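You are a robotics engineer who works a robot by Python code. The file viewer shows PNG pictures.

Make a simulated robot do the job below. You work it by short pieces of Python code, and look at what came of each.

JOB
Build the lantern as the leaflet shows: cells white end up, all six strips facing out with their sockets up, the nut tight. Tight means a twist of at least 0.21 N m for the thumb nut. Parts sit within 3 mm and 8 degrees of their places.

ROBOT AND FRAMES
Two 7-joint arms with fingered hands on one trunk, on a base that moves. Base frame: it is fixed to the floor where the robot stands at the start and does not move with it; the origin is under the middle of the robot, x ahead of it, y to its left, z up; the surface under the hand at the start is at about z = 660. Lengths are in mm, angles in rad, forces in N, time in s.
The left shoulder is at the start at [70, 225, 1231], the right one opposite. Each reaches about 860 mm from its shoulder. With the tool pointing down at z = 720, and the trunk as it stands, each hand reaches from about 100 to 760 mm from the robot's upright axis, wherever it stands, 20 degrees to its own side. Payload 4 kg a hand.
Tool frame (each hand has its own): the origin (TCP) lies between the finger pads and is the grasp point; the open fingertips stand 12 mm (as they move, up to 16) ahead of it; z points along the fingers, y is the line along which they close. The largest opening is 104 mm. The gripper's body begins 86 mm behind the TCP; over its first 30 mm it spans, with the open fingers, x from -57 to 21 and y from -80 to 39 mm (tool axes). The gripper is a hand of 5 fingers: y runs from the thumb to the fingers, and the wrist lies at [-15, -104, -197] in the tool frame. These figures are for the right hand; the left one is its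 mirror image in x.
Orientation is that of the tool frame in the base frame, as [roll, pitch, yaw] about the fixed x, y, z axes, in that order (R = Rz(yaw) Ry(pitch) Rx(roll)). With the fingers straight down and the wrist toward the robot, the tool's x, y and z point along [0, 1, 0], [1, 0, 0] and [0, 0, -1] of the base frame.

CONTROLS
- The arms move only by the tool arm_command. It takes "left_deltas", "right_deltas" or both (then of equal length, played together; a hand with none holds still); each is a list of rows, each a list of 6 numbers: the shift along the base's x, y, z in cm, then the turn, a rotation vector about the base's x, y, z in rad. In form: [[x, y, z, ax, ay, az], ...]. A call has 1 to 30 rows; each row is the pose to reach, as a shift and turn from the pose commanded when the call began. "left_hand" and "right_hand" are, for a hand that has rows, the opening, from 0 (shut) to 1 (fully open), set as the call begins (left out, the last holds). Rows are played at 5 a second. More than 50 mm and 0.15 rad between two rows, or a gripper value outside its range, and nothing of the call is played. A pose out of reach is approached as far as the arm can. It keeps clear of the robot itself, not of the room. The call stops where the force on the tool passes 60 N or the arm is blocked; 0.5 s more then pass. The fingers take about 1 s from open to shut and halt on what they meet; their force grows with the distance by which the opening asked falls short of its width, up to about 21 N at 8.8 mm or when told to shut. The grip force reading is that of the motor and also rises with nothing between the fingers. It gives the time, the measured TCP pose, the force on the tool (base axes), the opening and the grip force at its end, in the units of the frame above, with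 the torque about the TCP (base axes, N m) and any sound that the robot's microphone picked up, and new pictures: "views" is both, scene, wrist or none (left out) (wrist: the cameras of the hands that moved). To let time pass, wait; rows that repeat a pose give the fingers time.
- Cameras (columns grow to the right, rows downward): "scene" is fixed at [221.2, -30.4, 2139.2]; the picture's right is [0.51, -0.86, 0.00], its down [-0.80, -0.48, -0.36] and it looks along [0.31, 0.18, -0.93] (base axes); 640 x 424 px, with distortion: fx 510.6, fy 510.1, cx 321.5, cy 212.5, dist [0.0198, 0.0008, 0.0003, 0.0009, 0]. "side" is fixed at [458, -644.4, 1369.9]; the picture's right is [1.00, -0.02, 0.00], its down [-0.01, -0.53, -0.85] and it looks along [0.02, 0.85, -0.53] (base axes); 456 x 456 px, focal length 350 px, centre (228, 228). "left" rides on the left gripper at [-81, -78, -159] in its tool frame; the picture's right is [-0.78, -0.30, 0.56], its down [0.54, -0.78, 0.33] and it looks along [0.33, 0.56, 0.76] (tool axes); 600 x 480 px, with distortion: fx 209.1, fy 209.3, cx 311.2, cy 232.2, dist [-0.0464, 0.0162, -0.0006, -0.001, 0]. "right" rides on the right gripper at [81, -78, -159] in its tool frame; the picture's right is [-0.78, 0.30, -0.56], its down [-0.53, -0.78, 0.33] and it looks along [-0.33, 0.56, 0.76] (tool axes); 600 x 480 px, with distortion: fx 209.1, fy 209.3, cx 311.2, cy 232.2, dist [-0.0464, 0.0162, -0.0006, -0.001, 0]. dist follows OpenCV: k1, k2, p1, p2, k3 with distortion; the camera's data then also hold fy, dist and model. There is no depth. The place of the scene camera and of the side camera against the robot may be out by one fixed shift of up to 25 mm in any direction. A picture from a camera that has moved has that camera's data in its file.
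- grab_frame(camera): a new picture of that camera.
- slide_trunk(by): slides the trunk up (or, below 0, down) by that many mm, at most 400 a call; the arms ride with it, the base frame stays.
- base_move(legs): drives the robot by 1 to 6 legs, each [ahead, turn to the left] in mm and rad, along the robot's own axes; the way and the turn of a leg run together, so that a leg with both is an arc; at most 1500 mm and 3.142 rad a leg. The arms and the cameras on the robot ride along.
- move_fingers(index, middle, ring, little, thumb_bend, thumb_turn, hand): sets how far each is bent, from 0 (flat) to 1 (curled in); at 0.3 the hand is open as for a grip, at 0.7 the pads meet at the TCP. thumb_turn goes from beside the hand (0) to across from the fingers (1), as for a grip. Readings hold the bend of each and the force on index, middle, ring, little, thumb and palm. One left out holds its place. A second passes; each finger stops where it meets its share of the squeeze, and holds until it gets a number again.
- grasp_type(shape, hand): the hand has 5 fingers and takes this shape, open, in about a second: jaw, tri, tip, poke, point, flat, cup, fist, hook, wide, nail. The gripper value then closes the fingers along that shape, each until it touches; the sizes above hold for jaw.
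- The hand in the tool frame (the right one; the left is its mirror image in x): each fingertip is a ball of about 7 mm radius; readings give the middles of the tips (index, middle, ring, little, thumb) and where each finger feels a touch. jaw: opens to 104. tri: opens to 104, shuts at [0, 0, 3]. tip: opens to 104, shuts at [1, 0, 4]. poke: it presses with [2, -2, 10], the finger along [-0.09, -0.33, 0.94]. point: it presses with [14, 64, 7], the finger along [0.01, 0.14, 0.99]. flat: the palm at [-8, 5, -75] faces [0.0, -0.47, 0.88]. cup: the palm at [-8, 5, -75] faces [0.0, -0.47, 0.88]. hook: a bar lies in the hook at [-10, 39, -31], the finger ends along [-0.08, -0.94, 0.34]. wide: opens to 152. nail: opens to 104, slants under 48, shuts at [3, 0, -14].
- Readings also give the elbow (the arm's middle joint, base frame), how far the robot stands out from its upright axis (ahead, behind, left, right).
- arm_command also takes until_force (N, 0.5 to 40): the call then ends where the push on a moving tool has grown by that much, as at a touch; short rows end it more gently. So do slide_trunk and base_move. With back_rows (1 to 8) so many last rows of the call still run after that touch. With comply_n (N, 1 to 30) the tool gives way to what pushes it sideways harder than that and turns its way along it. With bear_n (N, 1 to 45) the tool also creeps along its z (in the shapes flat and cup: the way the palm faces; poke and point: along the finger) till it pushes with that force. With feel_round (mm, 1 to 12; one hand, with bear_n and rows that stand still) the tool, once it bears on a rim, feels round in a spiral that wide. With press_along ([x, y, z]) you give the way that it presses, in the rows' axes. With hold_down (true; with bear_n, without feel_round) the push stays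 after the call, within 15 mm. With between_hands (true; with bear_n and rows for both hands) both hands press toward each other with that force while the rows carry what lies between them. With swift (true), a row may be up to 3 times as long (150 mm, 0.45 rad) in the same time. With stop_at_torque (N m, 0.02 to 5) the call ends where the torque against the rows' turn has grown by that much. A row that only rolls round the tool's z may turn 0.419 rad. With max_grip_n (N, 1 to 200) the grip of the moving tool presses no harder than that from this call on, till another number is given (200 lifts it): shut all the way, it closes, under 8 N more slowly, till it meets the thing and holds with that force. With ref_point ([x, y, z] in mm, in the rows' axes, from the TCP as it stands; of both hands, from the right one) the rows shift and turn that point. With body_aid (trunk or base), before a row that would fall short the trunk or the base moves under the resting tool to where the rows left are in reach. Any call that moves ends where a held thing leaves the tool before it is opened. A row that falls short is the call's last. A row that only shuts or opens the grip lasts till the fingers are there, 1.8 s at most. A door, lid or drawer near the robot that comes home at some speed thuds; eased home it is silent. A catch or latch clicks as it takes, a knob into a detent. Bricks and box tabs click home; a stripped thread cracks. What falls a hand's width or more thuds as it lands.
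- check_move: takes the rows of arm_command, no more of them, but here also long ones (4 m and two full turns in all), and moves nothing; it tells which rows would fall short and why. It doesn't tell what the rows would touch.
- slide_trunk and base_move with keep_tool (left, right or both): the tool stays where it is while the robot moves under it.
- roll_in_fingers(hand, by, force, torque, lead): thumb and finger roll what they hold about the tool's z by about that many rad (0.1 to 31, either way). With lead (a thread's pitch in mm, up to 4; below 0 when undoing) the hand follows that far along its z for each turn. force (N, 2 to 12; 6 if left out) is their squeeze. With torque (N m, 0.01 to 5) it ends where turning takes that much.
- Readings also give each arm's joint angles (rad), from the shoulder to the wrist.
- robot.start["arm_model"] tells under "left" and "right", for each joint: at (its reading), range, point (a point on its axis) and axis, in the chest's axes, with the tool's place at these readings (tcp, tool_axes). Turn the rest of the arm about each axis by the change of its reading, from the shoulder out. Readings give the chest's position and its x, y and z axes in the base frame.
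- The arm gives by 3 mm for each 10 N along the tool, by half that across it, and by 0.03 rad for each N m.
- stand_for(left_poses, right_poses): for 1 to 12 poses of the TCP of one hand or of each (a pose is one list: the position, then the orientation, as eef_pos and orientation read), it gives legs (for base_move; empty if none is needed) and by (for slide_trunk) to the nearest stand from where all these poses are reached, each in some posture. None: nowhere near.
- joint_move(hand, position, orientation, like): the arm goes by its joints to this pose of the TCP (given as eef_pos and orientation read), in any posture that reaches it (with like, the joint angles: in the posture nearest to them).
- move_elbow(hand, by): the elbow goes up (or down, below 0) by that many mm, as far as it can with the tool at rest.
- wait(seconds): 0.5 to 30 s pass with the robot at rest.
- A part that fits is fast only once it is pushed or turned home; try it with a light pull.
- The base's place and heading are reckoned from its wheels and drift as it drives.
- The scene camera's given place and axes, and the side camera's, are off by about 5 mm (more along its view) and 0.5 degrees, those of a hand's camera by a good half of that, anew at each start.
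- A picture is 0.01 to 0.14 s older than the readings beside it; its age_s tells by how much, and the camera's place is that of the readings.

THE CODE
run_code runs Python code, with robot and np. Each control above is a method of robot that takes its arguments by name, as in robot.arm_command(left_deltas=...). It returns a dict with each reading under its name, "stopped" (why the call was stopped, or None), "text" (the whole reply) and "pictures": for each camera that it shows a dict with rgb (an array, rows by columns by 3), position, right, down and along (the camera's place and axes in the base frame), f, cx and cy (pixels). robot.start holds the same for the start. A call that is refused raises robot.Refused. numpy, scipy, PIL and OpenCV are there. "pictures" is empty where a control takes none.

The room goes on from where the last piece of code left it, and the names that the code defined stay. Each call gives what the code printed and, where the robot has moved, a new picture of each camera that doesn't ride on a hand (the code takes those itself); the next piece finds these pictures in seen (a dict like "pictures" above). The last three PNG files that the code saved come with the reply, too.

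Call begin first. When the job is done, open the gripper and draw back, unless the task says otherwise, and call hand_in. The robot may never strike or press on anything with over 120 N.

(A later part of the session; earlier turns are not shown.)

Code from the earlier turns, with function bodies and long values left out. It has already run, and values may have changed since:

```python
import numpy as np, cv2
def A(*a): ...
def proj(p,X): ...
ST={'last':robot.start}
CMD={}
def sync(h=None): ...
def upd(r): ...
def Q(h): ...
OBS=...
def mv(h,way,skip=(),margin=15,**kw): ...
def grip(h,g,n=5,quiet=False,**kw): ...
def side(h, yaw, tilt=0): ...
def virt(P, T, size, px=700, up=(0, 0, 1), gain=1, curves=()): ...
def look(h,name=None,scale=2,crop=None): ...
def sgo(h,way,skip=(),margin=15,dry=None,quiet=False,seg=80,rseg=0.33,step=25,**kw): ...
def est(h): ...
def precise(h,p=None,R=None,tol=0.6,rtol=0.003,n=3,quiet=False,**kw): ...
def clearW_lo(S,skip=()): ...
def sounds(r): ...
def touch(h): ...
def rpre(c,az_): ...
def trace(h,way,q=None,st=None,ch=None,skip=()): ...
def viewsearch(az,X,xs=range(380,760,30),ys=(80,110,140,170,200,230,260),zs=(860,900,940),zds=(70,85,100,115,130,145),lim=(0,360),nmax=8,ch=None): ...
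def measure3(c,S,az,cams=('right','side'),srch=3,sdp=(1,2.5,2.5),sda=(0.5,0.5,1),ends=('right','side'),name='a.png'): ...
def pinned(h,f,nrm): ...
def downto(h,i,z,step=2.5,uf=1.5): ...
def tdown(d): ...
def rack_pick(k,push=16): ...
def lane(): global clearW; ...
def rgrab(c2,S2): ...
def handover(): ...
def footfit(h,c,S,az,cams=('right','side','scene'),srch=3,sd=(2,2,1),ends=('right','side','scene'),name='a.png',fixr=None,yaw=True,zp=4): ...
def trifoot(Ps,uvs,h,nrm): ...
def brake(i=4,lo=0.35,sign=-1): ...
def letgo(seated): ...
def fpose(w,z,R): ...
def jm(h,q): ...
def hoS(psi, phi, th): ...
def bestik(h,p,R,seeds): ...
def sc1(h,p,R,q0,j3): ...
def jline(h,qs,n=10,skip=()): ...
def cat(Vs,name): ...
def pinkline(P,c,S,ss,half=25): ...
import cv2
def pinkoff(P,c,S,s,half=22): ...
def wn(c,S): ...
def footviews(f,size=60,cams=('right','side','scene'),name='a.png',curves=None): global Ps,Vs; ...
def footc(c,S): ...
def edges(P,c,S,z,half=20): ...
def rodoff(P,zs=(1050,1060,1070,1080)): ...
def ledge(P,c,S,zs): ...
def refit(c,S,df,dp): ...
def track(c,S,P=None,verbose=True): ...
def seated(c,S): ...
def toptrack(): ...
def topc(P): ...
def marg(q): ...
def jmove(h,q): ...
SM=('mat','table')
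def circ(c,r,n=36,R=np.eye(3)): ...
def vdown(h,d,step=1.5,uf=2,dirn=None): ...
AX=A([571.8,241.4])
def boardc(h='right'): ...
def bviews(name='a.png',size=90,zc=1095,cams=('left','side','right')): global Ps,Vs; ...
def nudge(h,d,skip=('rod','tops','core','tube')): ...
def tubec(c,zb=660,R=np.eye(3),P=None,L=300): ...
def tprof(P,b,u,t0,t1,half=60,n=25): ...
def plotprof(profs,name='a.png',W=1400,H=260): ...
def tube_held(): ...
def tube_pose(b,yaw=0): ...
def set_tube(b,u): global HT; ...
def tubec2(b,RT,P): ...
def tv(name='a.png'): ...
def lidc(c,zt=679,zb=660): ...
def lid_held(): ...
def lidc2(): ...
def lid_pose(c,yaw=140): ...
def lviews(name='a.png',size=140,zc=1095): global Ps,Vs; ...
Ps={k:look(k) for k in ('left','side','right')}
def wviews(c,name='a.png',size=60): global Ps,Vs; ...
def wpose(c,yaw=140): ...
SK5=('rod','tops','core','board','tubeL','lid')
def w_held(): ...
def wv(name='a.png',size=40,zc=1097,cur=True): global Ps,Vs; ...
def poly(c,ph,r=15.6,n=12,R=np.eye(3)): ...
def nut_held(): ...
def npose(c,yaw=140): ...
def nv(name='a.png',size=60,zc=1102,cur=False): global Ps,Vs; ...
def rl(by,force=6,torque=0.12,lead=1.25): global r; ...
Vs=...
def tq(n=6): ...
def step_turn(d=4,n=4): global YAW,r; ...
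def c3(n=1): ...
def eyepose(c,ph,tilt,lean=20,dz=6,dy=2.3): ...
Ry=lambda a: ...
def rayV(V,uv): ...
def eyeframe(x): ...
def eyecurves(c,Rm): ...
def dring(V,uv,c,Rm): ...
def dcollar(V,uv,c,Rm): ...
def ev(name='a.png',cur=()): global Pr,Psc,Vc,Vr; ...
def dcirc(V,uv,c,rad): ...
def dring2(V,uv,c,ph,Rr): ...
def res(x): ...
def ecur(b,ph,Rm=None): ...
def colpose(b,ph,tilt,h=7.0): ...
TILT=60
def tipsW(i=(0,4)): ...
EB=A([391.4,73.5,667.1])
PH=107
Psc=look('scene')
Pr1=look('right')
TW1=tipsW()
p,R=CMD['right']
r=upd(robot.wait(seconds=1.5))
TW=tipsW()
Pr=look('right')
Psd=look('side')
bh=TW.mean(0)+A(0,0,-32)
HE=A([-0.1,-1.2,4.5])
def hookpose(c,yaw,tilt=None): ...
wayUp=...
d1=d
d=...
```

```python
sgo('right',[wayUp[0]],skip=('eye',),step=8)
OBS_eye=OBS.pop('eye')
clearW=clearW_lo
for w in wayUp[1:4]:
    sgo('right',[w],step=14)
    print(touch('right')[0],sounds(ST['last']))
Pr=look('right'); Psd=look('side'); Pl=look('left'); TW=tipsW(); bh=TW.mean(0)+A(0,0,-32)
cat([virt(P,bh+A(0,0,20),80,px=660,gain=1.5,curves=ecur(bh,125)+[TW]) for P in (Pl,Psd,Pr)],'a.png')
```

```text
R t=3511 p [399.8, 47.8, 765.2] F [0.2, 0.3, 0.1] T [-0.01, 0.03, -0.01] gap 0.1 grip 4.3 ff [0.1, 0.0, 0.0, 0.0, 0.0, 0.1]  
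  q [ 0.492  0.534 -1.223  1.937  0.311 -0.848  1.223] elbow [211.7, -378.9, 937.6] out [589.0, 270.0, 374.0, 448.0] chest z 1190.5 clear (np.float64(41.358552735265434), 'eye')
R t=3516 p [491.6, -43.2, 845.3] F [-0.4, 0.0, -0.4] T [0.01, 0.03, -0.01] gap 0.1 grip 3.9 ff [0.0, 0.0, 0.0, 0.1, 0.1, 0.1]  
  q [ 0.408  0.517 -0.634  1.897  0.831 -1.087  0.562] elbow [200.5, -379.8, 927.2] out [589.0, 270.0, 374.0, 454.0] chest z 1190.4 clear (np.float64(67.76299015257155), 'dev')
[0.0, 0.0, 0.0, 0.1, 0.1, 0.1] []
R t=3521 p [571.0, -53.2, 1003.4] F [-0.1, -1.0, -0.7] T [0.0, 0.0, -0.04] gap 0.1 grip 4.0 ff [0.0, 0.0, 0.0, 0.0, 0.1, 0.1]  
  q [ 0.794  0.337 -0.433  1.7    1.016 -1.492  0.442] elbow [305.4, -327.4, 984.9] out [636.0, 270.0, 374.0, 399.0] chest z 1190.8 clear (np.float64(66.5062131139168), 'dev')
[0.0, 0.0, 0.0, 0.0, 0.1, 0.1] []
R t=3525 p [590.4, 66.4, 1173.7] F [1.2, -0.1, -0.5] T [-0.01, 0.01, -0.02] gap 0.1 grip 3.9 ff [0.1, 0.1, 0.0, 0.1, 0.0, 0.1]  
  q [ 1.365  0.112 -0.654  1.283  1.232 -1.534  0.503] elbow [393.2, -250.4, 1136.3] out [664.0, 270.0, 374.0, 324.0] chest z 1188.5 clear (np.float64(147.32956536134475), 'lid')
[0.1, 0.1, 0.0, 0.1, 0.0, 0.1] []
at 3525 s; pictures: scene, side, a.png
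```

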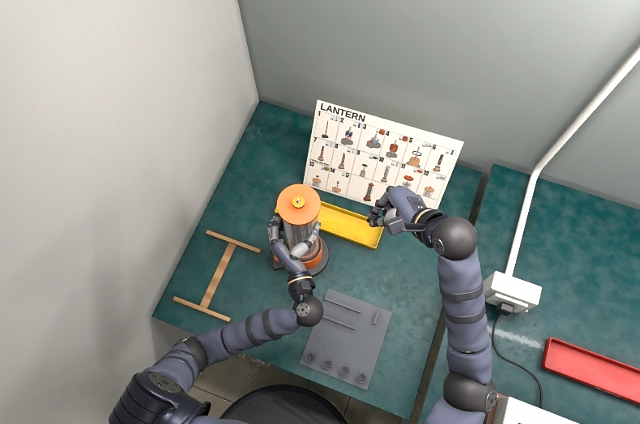

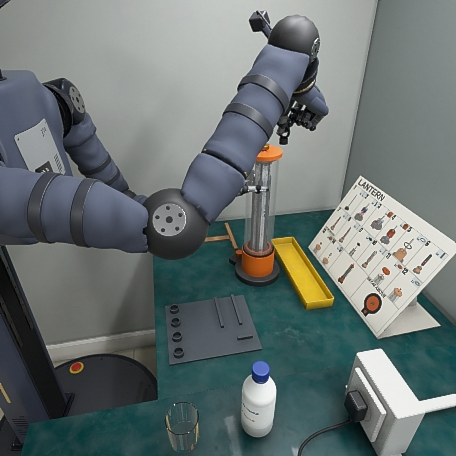

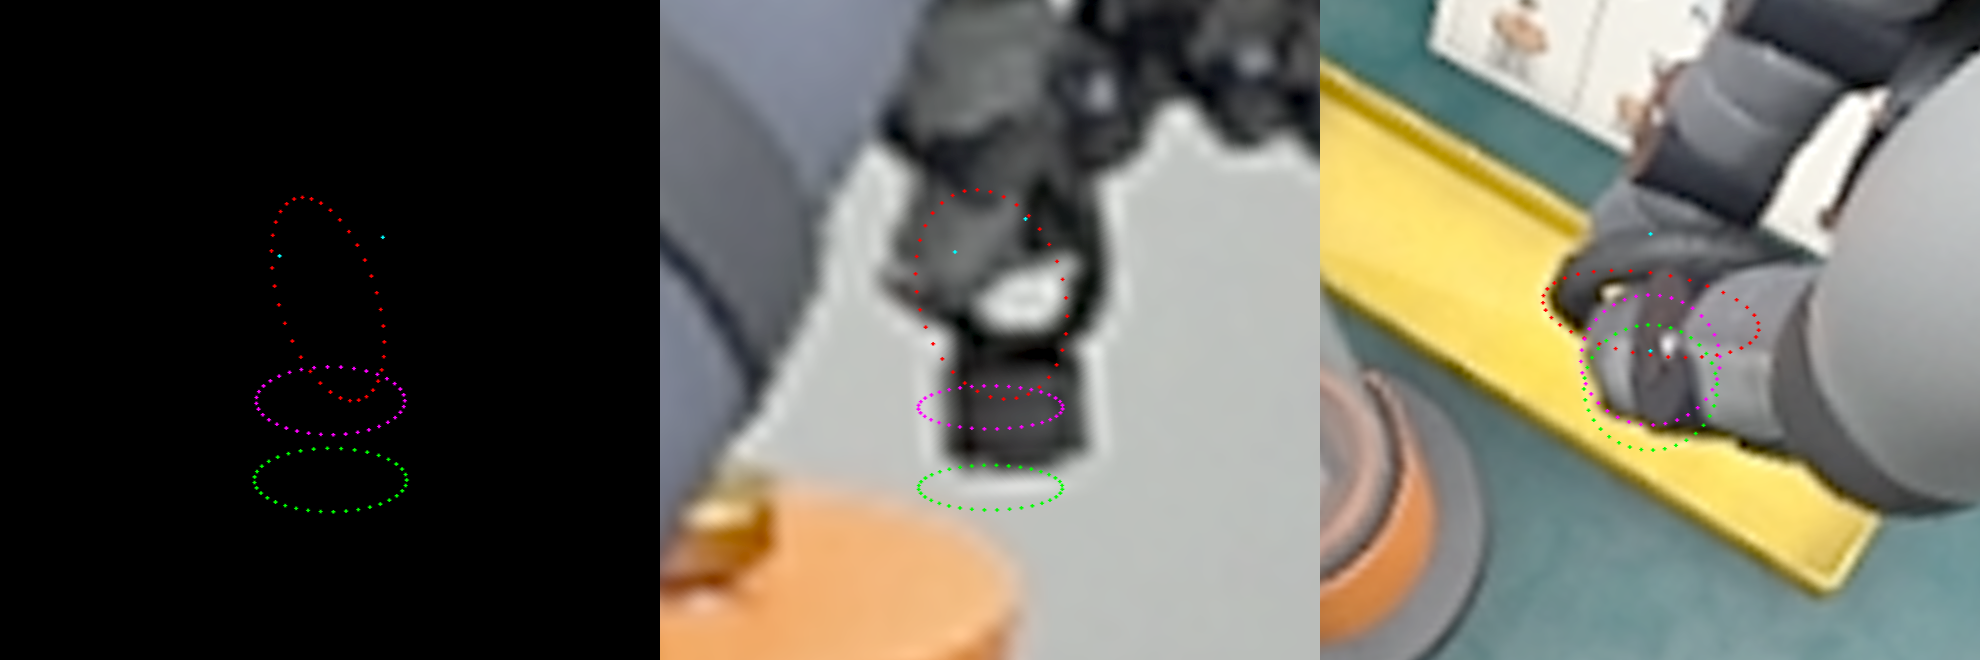

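```python
sgo('right',[hookpose([AX[0]-2,AX[1]+1,1160],130)],step=12)
sgo('right',[hookpose([AX[0]-2,AX[1]+1,1134],130)],skip=SK5,step=6)
robot.wait(seconds=1.5)
def hv(name='a.png',size=60,zc=1108,cur=True):
    global Ps,Vs
    Ps={k:look(k) for k in ('left','side','right')}
    pe,Re=est('right'); c=pe+Re@HE; print('tips mid',c.round(1))
    cu=[circ([*AX,1094.3],3.7,12),c] if cur else []
    Vs=[virt(P,A([*AX,zc]),size,px=660,curves=cu,gain=1.3) for k,P in Ps.items()]; cat(Vs,name)
hv()
```

```text
R t=3530 p [571.2, 240.0, 1164.1] F [-0.7, -0.4, 0.1] T [0.04, -0.04, -0.03] gap 0.1 grip 3.7 ff [0.0, 0.1, 0.0, 0.0, 0.0, 0.0]  
  q [ 1.597 -0.195 -1.038  0.867  1.443 -1.201  0.49 ] elbow [392.4, -144.2, 1210.4] out [650.0, 270.0, 374.0, 308.0] chest z 1191.3 clear (np.float64(57.36888008745902), 'rod')
R t=3531 p [572.2, 240.1, 1139.6] F [0.5, 0.8, -0.4] T [-0.01, -0.01, 0.0] gap 0.1 grip 4.2 ff [0.1, 0.0, 0.1, 0.1, 0.0, 0.0]  
  q [ 1.63  -0.141 -1.236  0.909  1.607 -1.077  0.506] elbow [391.4, -163.2, 1214.1] out [650.0, 270.0, 374.0, 308.0] chest z 1190.2 clear (np.float64(31.990500840521356), 'rod')
tips mid [ 570.1  240.9 1135.5]
at 3532 s; pictures: scene, side, a.png
```

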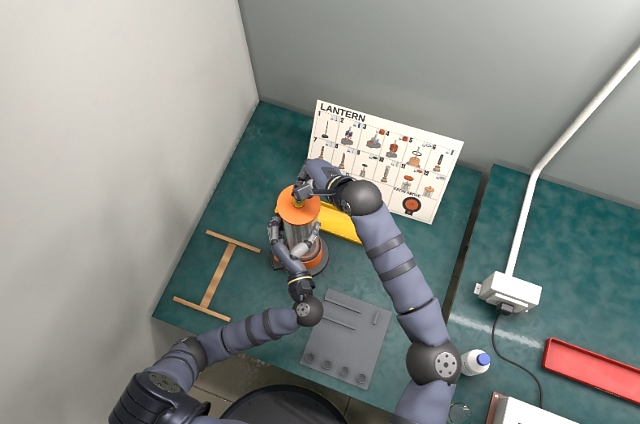

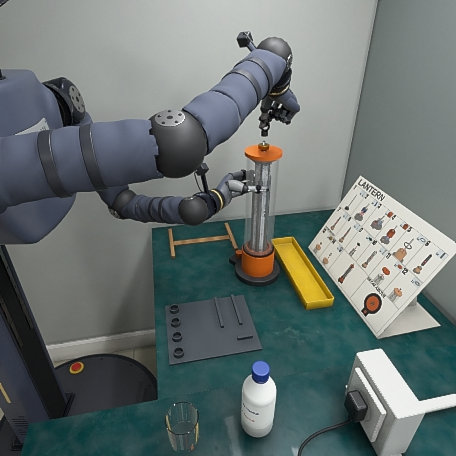

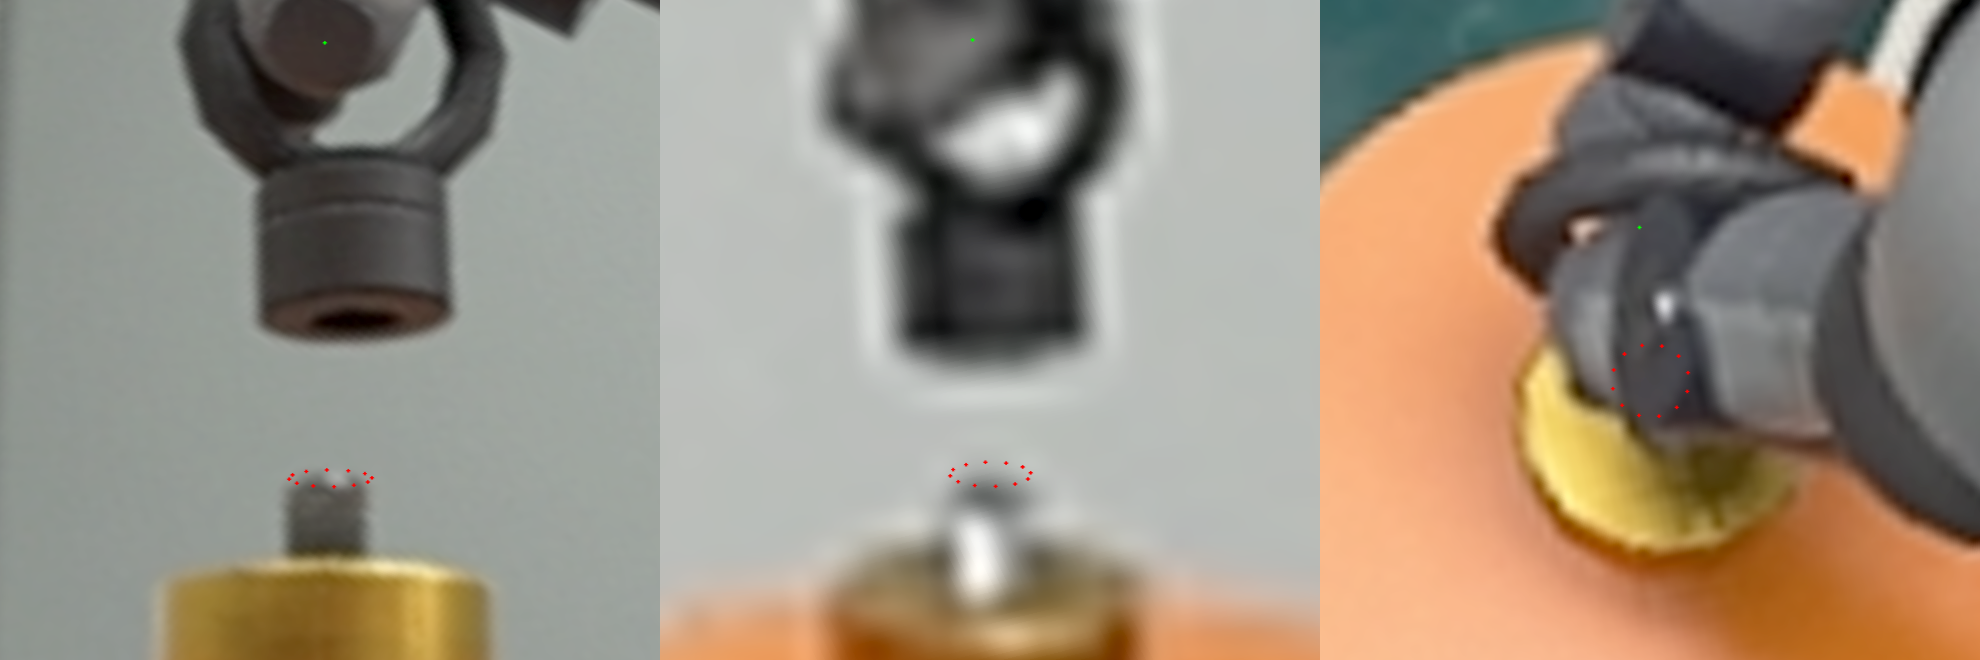

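```python
def edges(V,z,size,zc,dz=1.0,half=14,x0=0):
    im=V['rgb'].astype(float).mean(2); s=im.shape[1]/size
    rows=[int(round(proj(V,A([[*AX,zz]]))[0][1])) for zz in (z+dz,z-dz)]
    pr=im[rows[0]:rows[1]+1].mean(0); cx=im.shape[1]/2+x0*s
    g=np.gradient(cv2.GaussianBlur(pr[None],(0,0),2.0)[0])
    a,b=int(cx-half*s),int(cx+half*s); m=int(cx)
    def pk(seg,off):
        i=int(np.argmax(seg)); lo,hi=max(i-12,0),min(i+13,len(seg)); w=np.clip(seg[lo:hi]-0.5*seg[i],0,None); return off+lo+(w*np.arange(hi-lo)).sum()/w.sum()
    l=pk(-g[a:m],a); r_=pk(g[m:b],m)
    return ((l+r_)/2-im.shape[1]/2)/s,(r_-l)/s
def meas(zb,n=2):
    out=[]
    for i in range(n):
        Vl=virt(look('left'),A([*AX,1103]),60,px=660); Vd=virt(look('side'),A([*AX,1103]),60,px=660)
        out.append([*edges(Vl,zb+4.5,60,1103),*edges(Vl,zb+10,60,1103),*edges(Vl,1083,60,1103,half=19),*edges(Vd,zb+4,60,1103),*edges(Vd,zb+8,60,1103)])
    o=np.mean(out,0); print('left: low %.2f (w %.1f) high %.2f (w %.1f) thumbnut %.2f (w %.1f) | side low %.2f (w %.1f) high %.2f (w %.1f)'%tuple(o))
    return o
RH=side('right',130,TILT)
tgt=A([570.0,244.1,1123.5])
precise('right',*hookpose(tgt+A(0,0,6),130),skip=SK5,tol=0.6)
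precise('right',*hookpose(tgt,130),skip=SK5,tol=0.5,n=4)
robot.wait(seconds=1.0)
hv(zc=1103); o=meas(1097.4)
```

```text
precise right 2 [ 572.3  243.2 1133.4] err [-0.59 -0.2   0.7 ] [-0.21  0.27  0.05]
precise right 2 [ 572.3  243.2 1127.4] err [ 0.3  -0.25 -0.21] [ 0.04 -0.12  0.03]
tips mid [ 570.3  243.8 1123.3]
left: low 0.07 (w 17.6) high -0.09 (w 17.3) thumbnut 0.09 (w 29.1) | side low 0.30 (w 17.2) high 0.09 (w 17.3)
at 3539 s; pictures: scene, side, a.png
```

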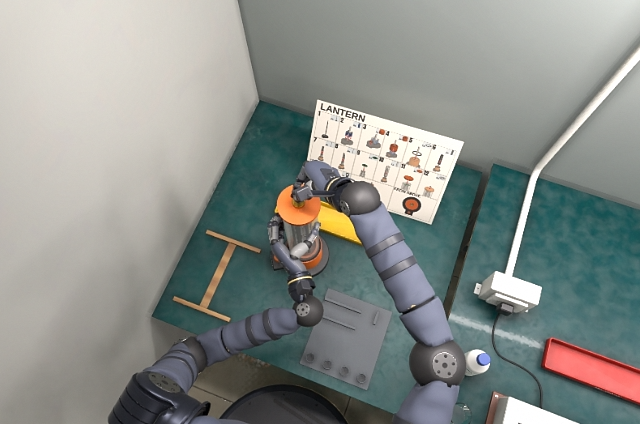

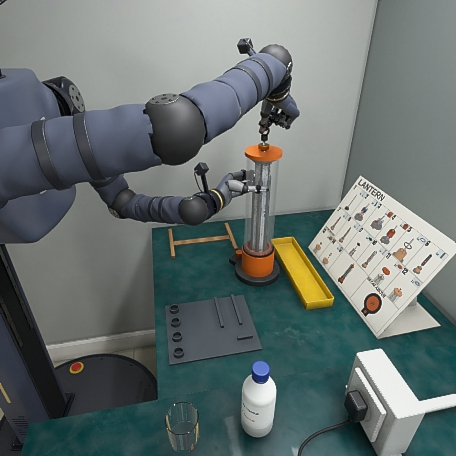

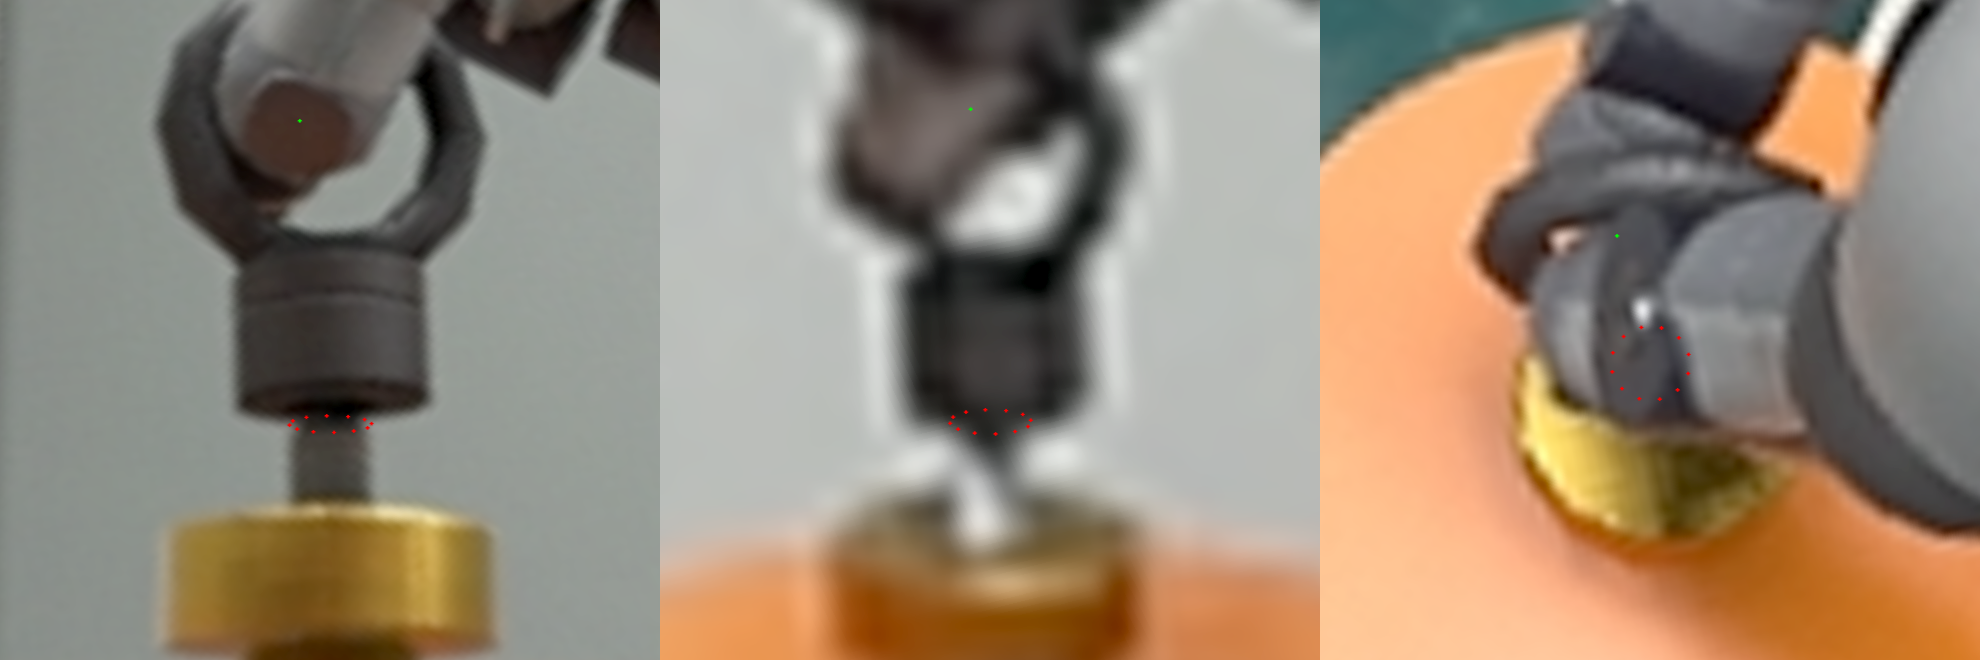

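```python
tgt=A([569.6,243.4,1122.0])
precise('right',*hookpose(tgt,130),skip=SK5,tol=0.35,n=4)
o=meas(1096)
p,R=CMD['right']
r=mv('right',[(p+A(0,0,-4),R)],skip=SK5,step=0.8,hold=2)
robot.wait(seconds=0.7)
hv(zc=1103); o=meas(1093)
```

```text
precise right 3 [ 571.9  242.5 1125.9] err [ 0.11 -0.21 -0.13] [ 0.   -0.06 -0.  ]
left: low 1.00 (w 17.6) high 0.82 (w 17.5) thumbnut 0.09 (w 29.2) | side low 0.55 (w 17.6) high 0.41 (w 17.1)
R t=3543 p [572.6, 243.8, 1122.4] F [-0.7, 0.0, 0.0] T [0.02, -0.01, 0.01] gap 0.1 grip 3.6 ff [0.0, 0.0, 0.0, 0.0, 0.0, 0.0]  
tips mid [ 569.6  244.  1118.3]
left: low -0.33 (w 17.7) high -0.36 (w 17.4) thumbnut 0.08 (w 29.1) | side low -0.01 (w 16.5) high -0.18 (w 16.4)
at 3543 s; pictures: scene, side, a.png
```

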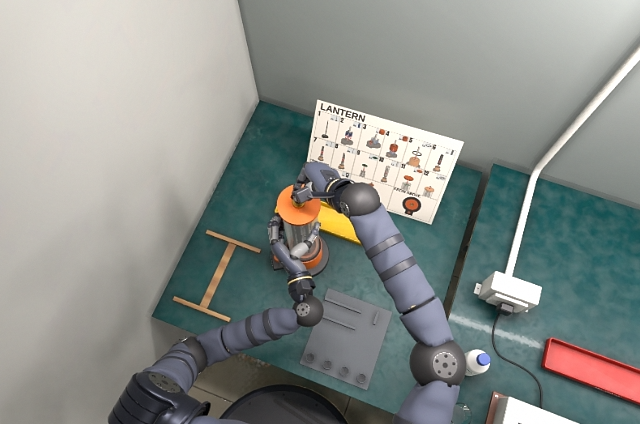

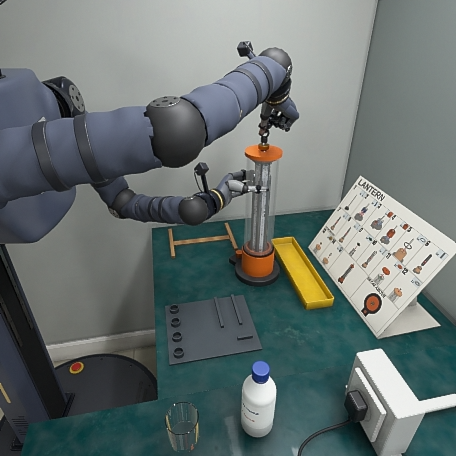

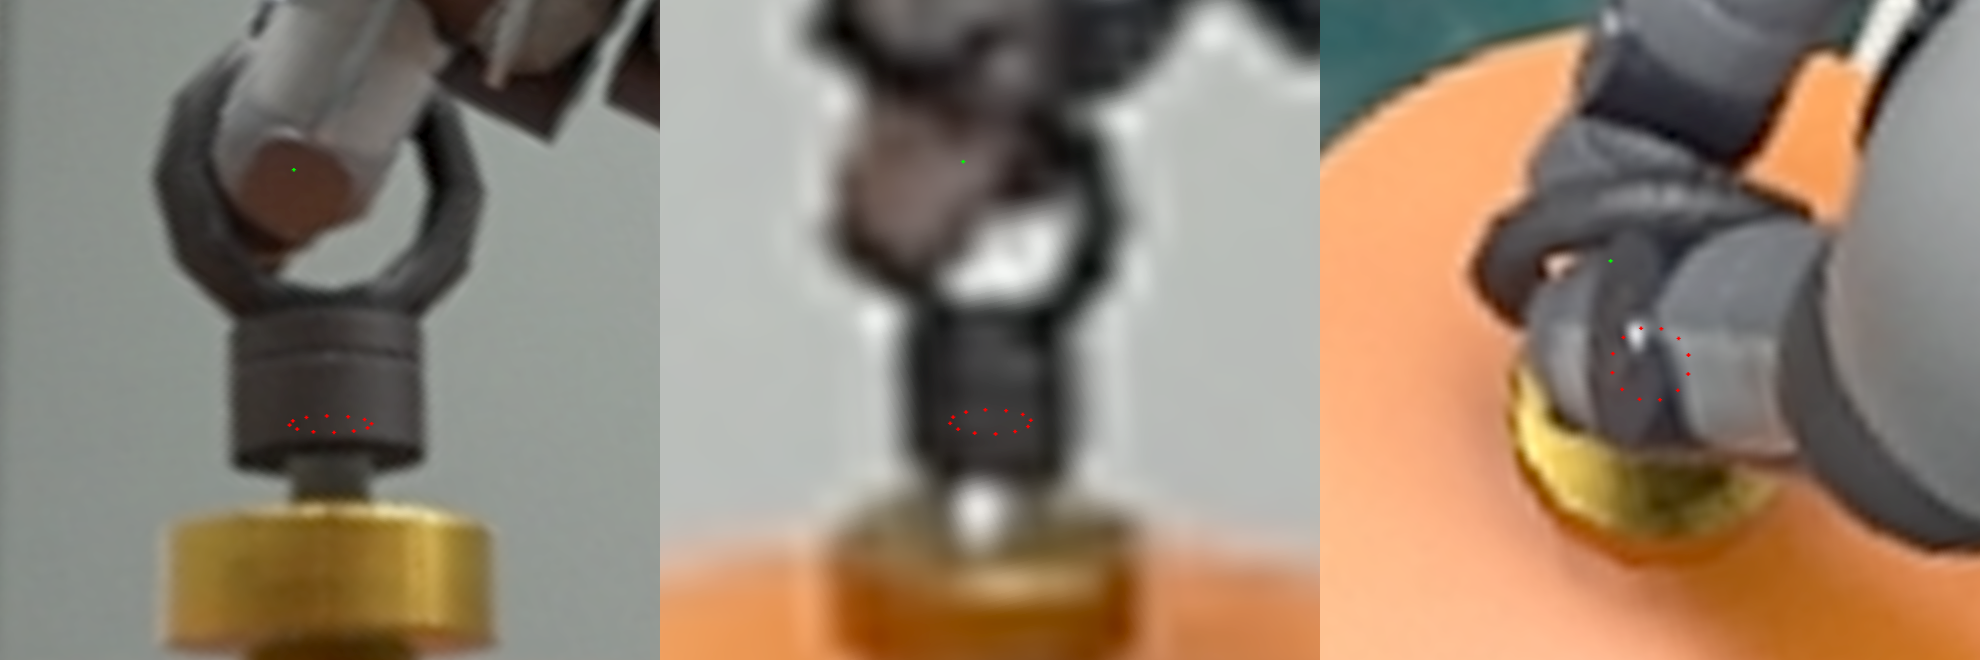

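```python
p,R=CMD['right']
r=mv('right',[(p+A(0.6,-0.8,-4),R)],skip=SK5,step=0.8,hold=2)
r=upd(robot.wait(seconds=0.7)); print(r['right_mean force'],sounds(r),touch('right')[0])
hv(zc=1103); o=meas(1090)
```

```text
R t=3545 p [572.8, 241.5, 1117.6] F [-0.4, -0.3, -0.1] T [0.0, 0.0, 0.02] gap 0.1 grip 3.7 ff [0.0, 0.1, 0.0, 0.0, 0.0, 0.0]  
[-0.47, 0.0, -0.63] [] [0.0, 0.1, 0.0, 0.0, 0.1, 0.0]
tips mid [ 570.1  242.9 1113.3]
left: low 0.37 (w 17.8) high 0.48 (w 18.0) thumbnut 0.04 (w 29.1) | side low 0.54 (w 16.7) high 0.55 (w 16.1)
at 3546 s; pictures: scene, side, a.png
```

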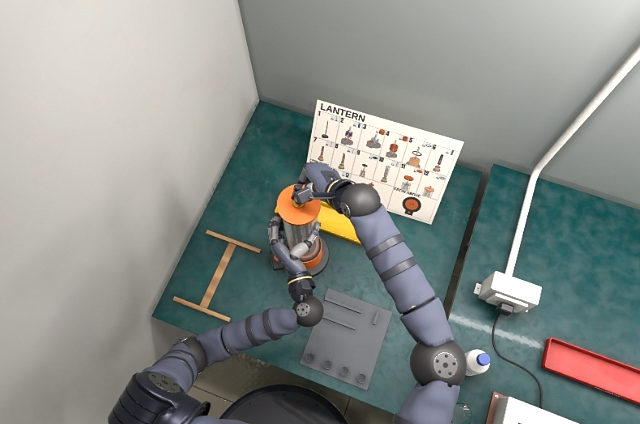

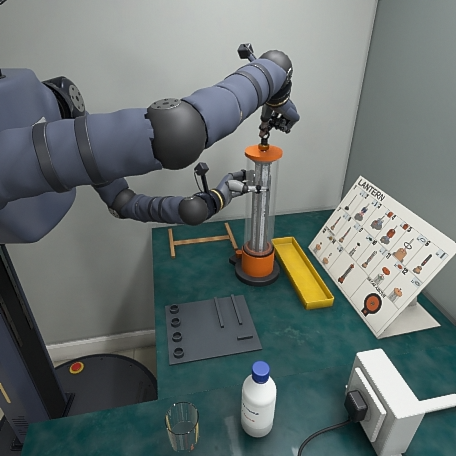

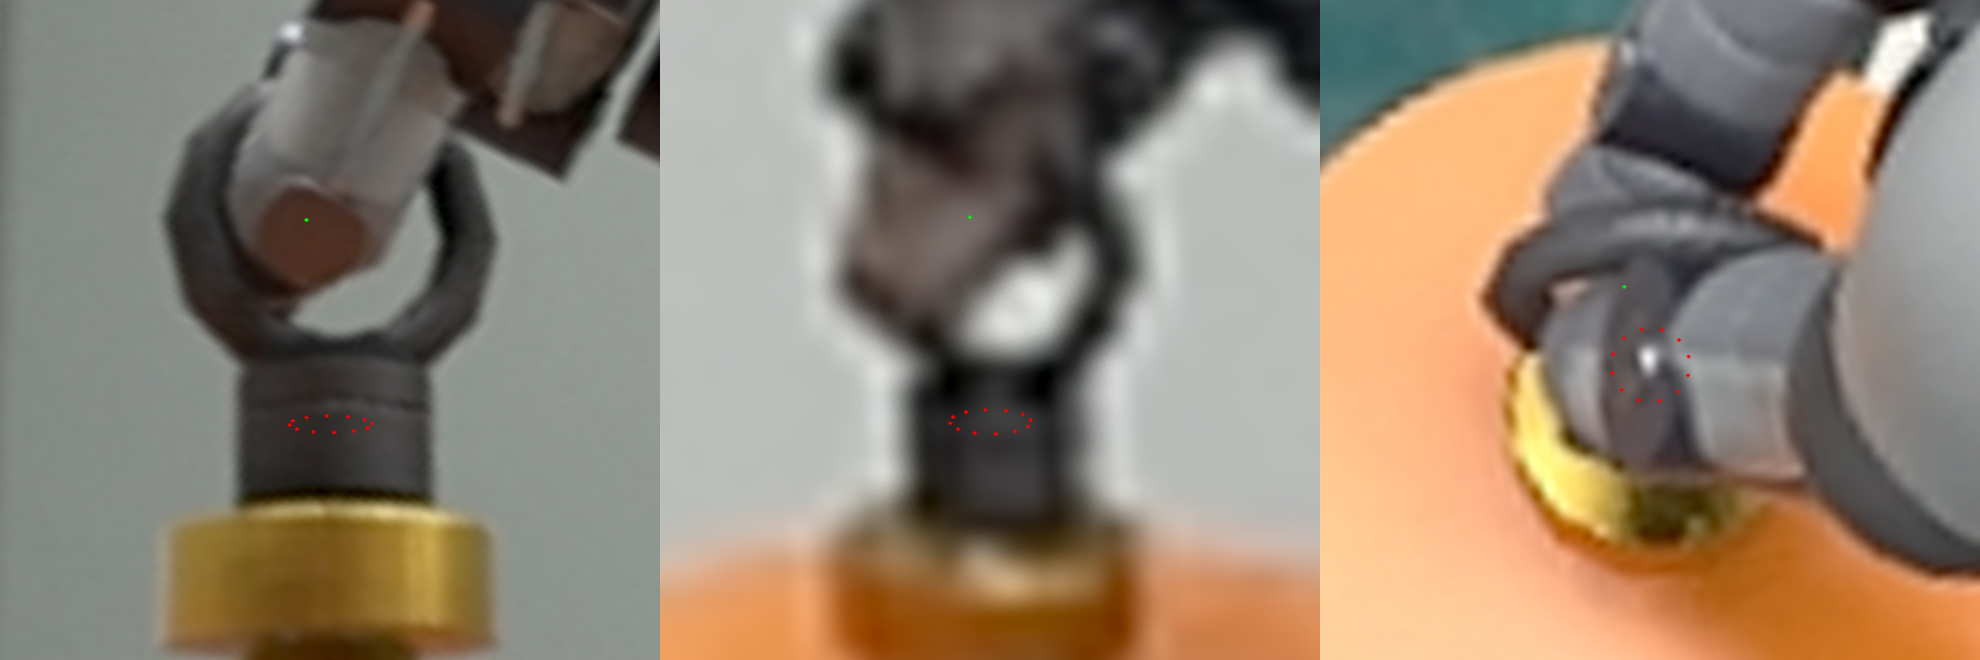

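```python
p,R=CMD['right']
r=mv('right',[(p+A(0.5,-0.9,-3),R)],skip=SK5,step=0.8,hold=2)
r=upd(robot.wait(seconds=0.7)); print(r['right_mean force'],sounds(r),touch('right')[0])
hv(zc=1103); o=meas(1088)
```

```text
R t=3547 p [571.5, 240.3, 1114.7] F [-0.7, -0.3, 0.0] T [-0.01, -0.01, 0.03] gap 0.1 grip 4.4 ff [0.1, 0.0, 0.1, 0.1, 0.0, 0.0]  
[-0.09, -0.19, -0.25] [] [0.0, 0.0, 0.1, 0.0, 0.0, 0.0]
tips mid [ 570.1  241.4 1111.4]
left: low 0.70 (w 17.8) high 0.71 (w 17.7) thumbnut 0.17 (w 29.0) | side low 0.26 (w 16.6) high 0.31 (w 16.7)
at 3555 s; pictures: scene, side, a.png
```

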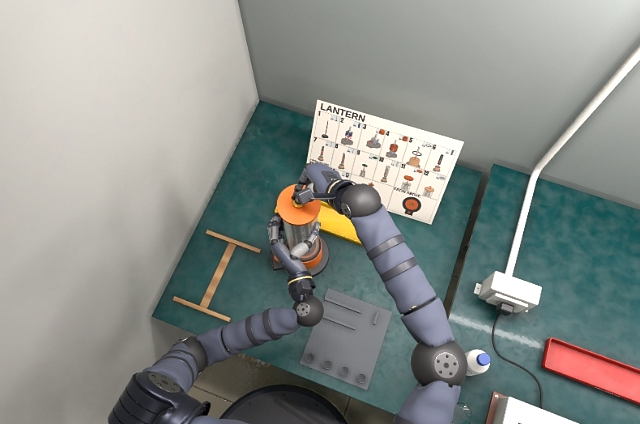

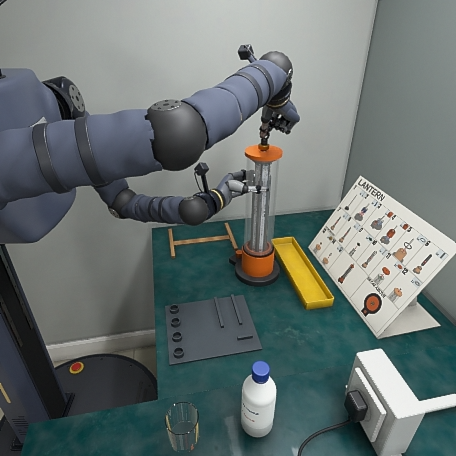

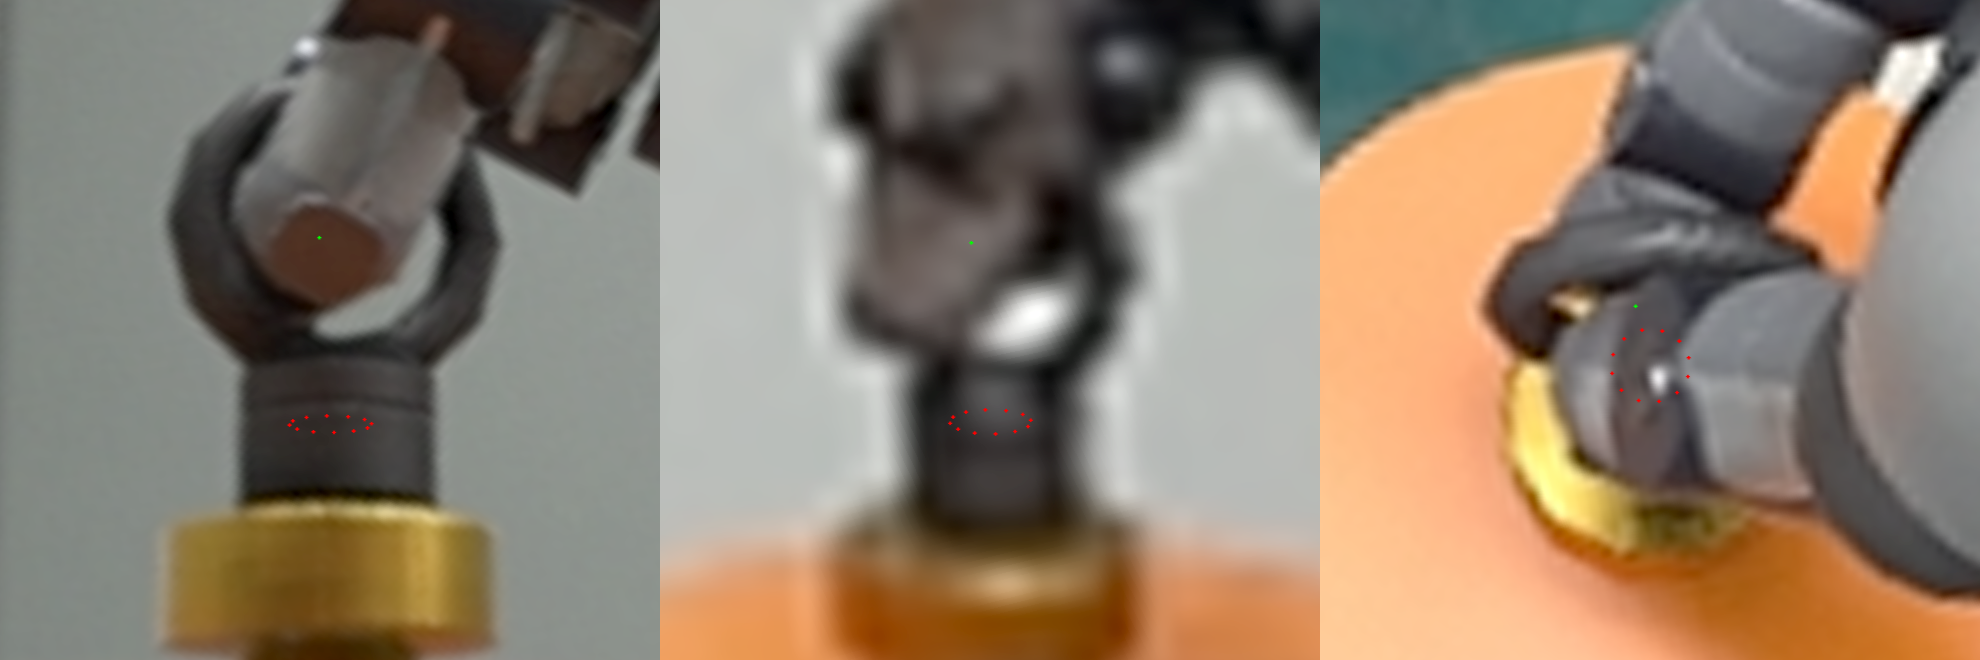

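```python
def ehl(n=3):
    # height of the eye nut against the thumb nut, from the left camera
    o=[]
    for i in range(n):
        V=virt(look('left'),A([*AX,1095]),40,px=800); im=V['rgb'].astype(float)
        g=im.mean(2)[:,300:500].mean(1); y=(im[...,0]-im[...,2])[:,300:500].mean(1)
        # the groove in the collar
        seg=slice(300,460); gs=cv2.GaussianBlur(g[None],(0,0),3)[0]-cv2.GaussianBlur(g[None],(0,0),20)[0]
        i0=300+int(np.argmin(gs[seg])); w=np.clip(-gs[i0-10:i0+11],0,None); gr=i0-10+(w*np.arange(21)).sum()/w.sum()
        dy=np.gradient(cv2.GaussianBlur(y[None],(0,0),3)[0]); j0=480+int(np.argmax(dy[480:620])); w=np.clip(dy[j0-15:j0+16],0,None); tn=j0-15+(w*np.arange(31)).sum()/w.sum()
        o.append((tn-gr)/20/1.03)
    return round(float(np.mean(o)),2),round(float(np.std(o)),2)
print('groove over thumb nut',ehl())
CH=A([571.0,241.5,1112.3])
def turn_to(y0,y1,c=None,st=8):
    c=CH if c is None else c
    for y in np.linspace(y0,y1,int(np.ceil(abs(y1-y0)/st))+1)[1:]:
        r=mv('right',[hookpose(c,y)],skip=SK5,step=5,quiet=True,hold=2)
        F=A(r.get('right_mean force',r['right_ft_force']))
        print('yaw %.0f'%y,F,r['right_wrist_torque'],r['right_finger forces'][0],r['right_finger forces'][4],sounds(r))
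        if np.linalg.norm(F)>4 or abs(r['right_wrist_torque'][2])>0.12: return y
    return y1
YAW=turn_to(130,75,st=11)
hv(zc=1103); print(ehl())
```

```text
groove over thumb nut (8.88, 0.0)
yaw 119 [-0.14  0.2  -0.21] [0.01, -0.02, 0.02] 0.0 0.0 []
yaw 108 [ 0.01 -0.25  0.09] [-0.01, 0.02, -0.01] 0.0 0.0 []
yaw 97 [-0.18 -0.04  0.05] [0.02, 0.0, 0.0] 0.0 0.1 []
yaw 86 [-0.02 -0.29 -0.23] [0.02, 0.0, 0.03] 0.0 0.1 []
yaw 75 [0.01 0.06 0.06] [0.01, -0.04, -0.03] 0.0 0.1 []
tips mid [ 570.   242.6 1112.3]
(8.42, 0.02)
at 3566 s; pictures: scene, side, a.png
```

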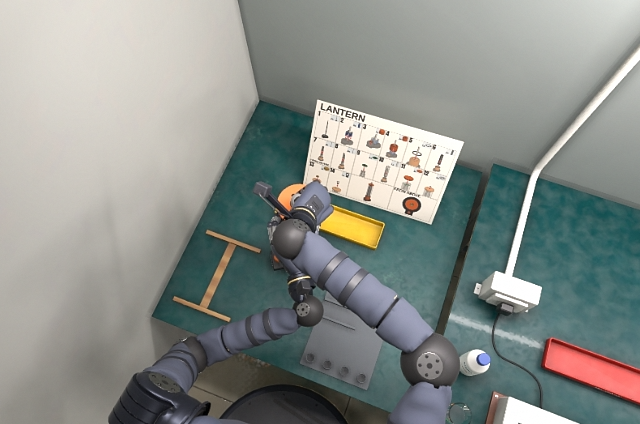

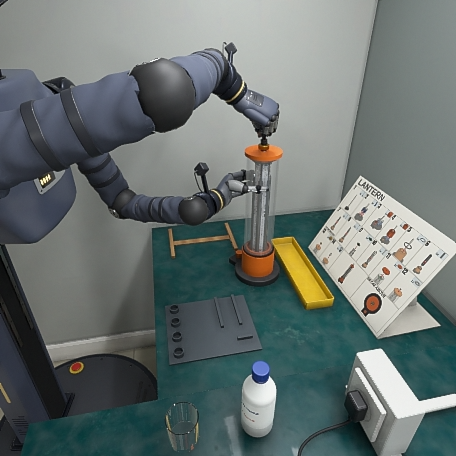

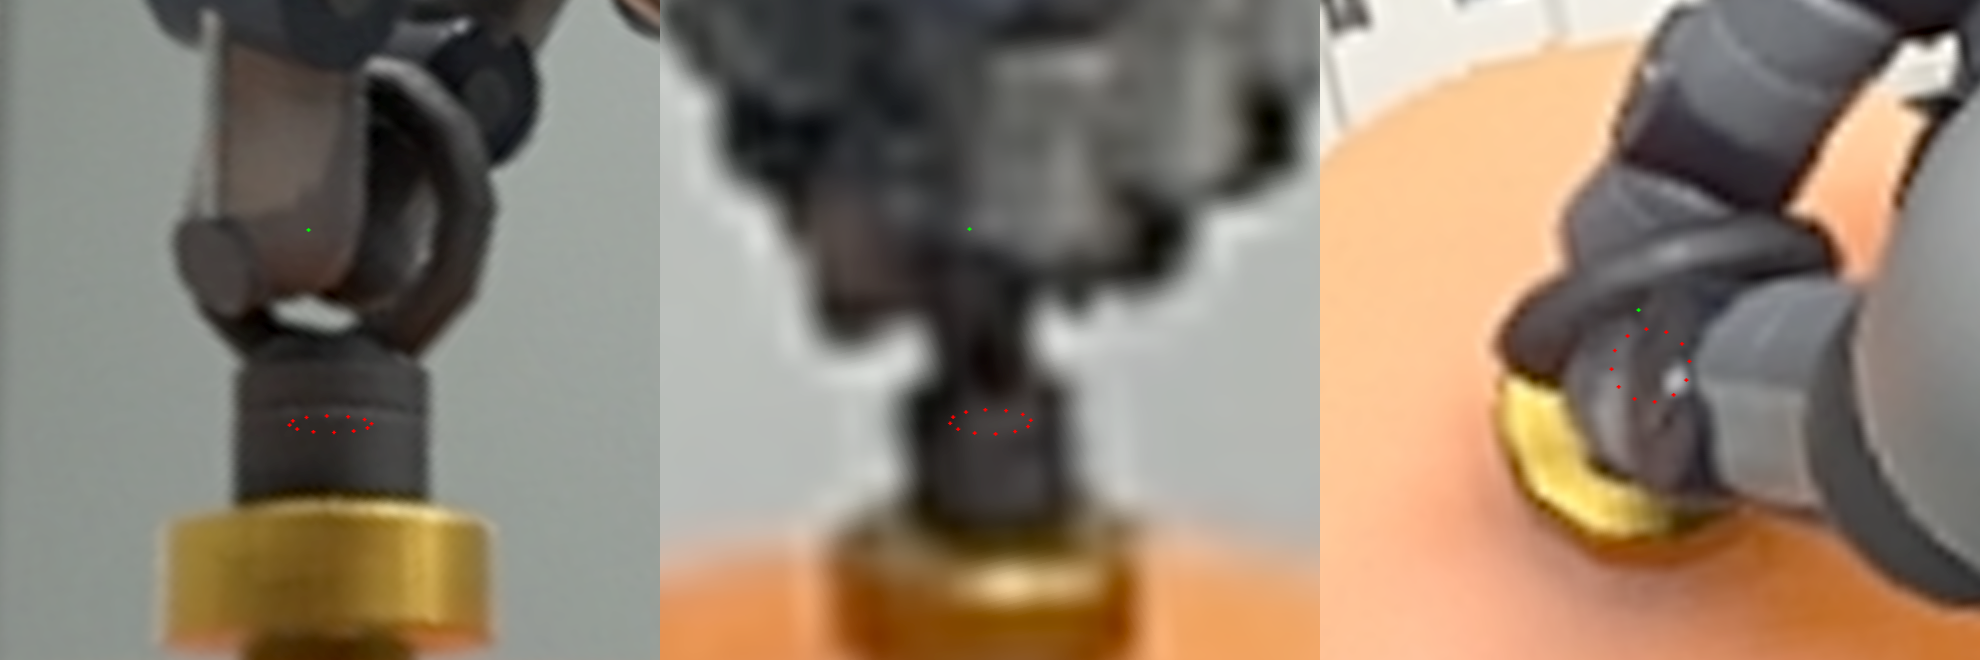

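```python
precise('right',*hookpose(CH,90),skip=SK5,tol=0.6,n=2)
print(ehl())
r=vdown('right',7,step=0.5,uf=1.0,dirn=(0,0,1))
r=upd(robot.wait(seconds=0.7)); print(r['right_mean force'],touch('right')[0])
hv(zc=1103); print(ehl())
```

```text
precise right 1 [ 572.2  239.3 1116.2] err [-0.7  -1.24 -1.1 ] [-0.02  0.16 -0.07]
(8.8, 0.01)
vdown [ 572.5  239.  1123.3] F [0.4, 0.7, 0.2] ff [0.2, 0.0, 0.1, 0.0, 0.0, 0.1] None []
[0.12, 0.28, -0.25] [0.1, 0.0, 0.1, 0.0, 0.1, 0.0]
tips mid [ 571.4  241.2 1119.3]
(5.03, 0.0)
at 3579 s; pictures: scene, side, a.png
```

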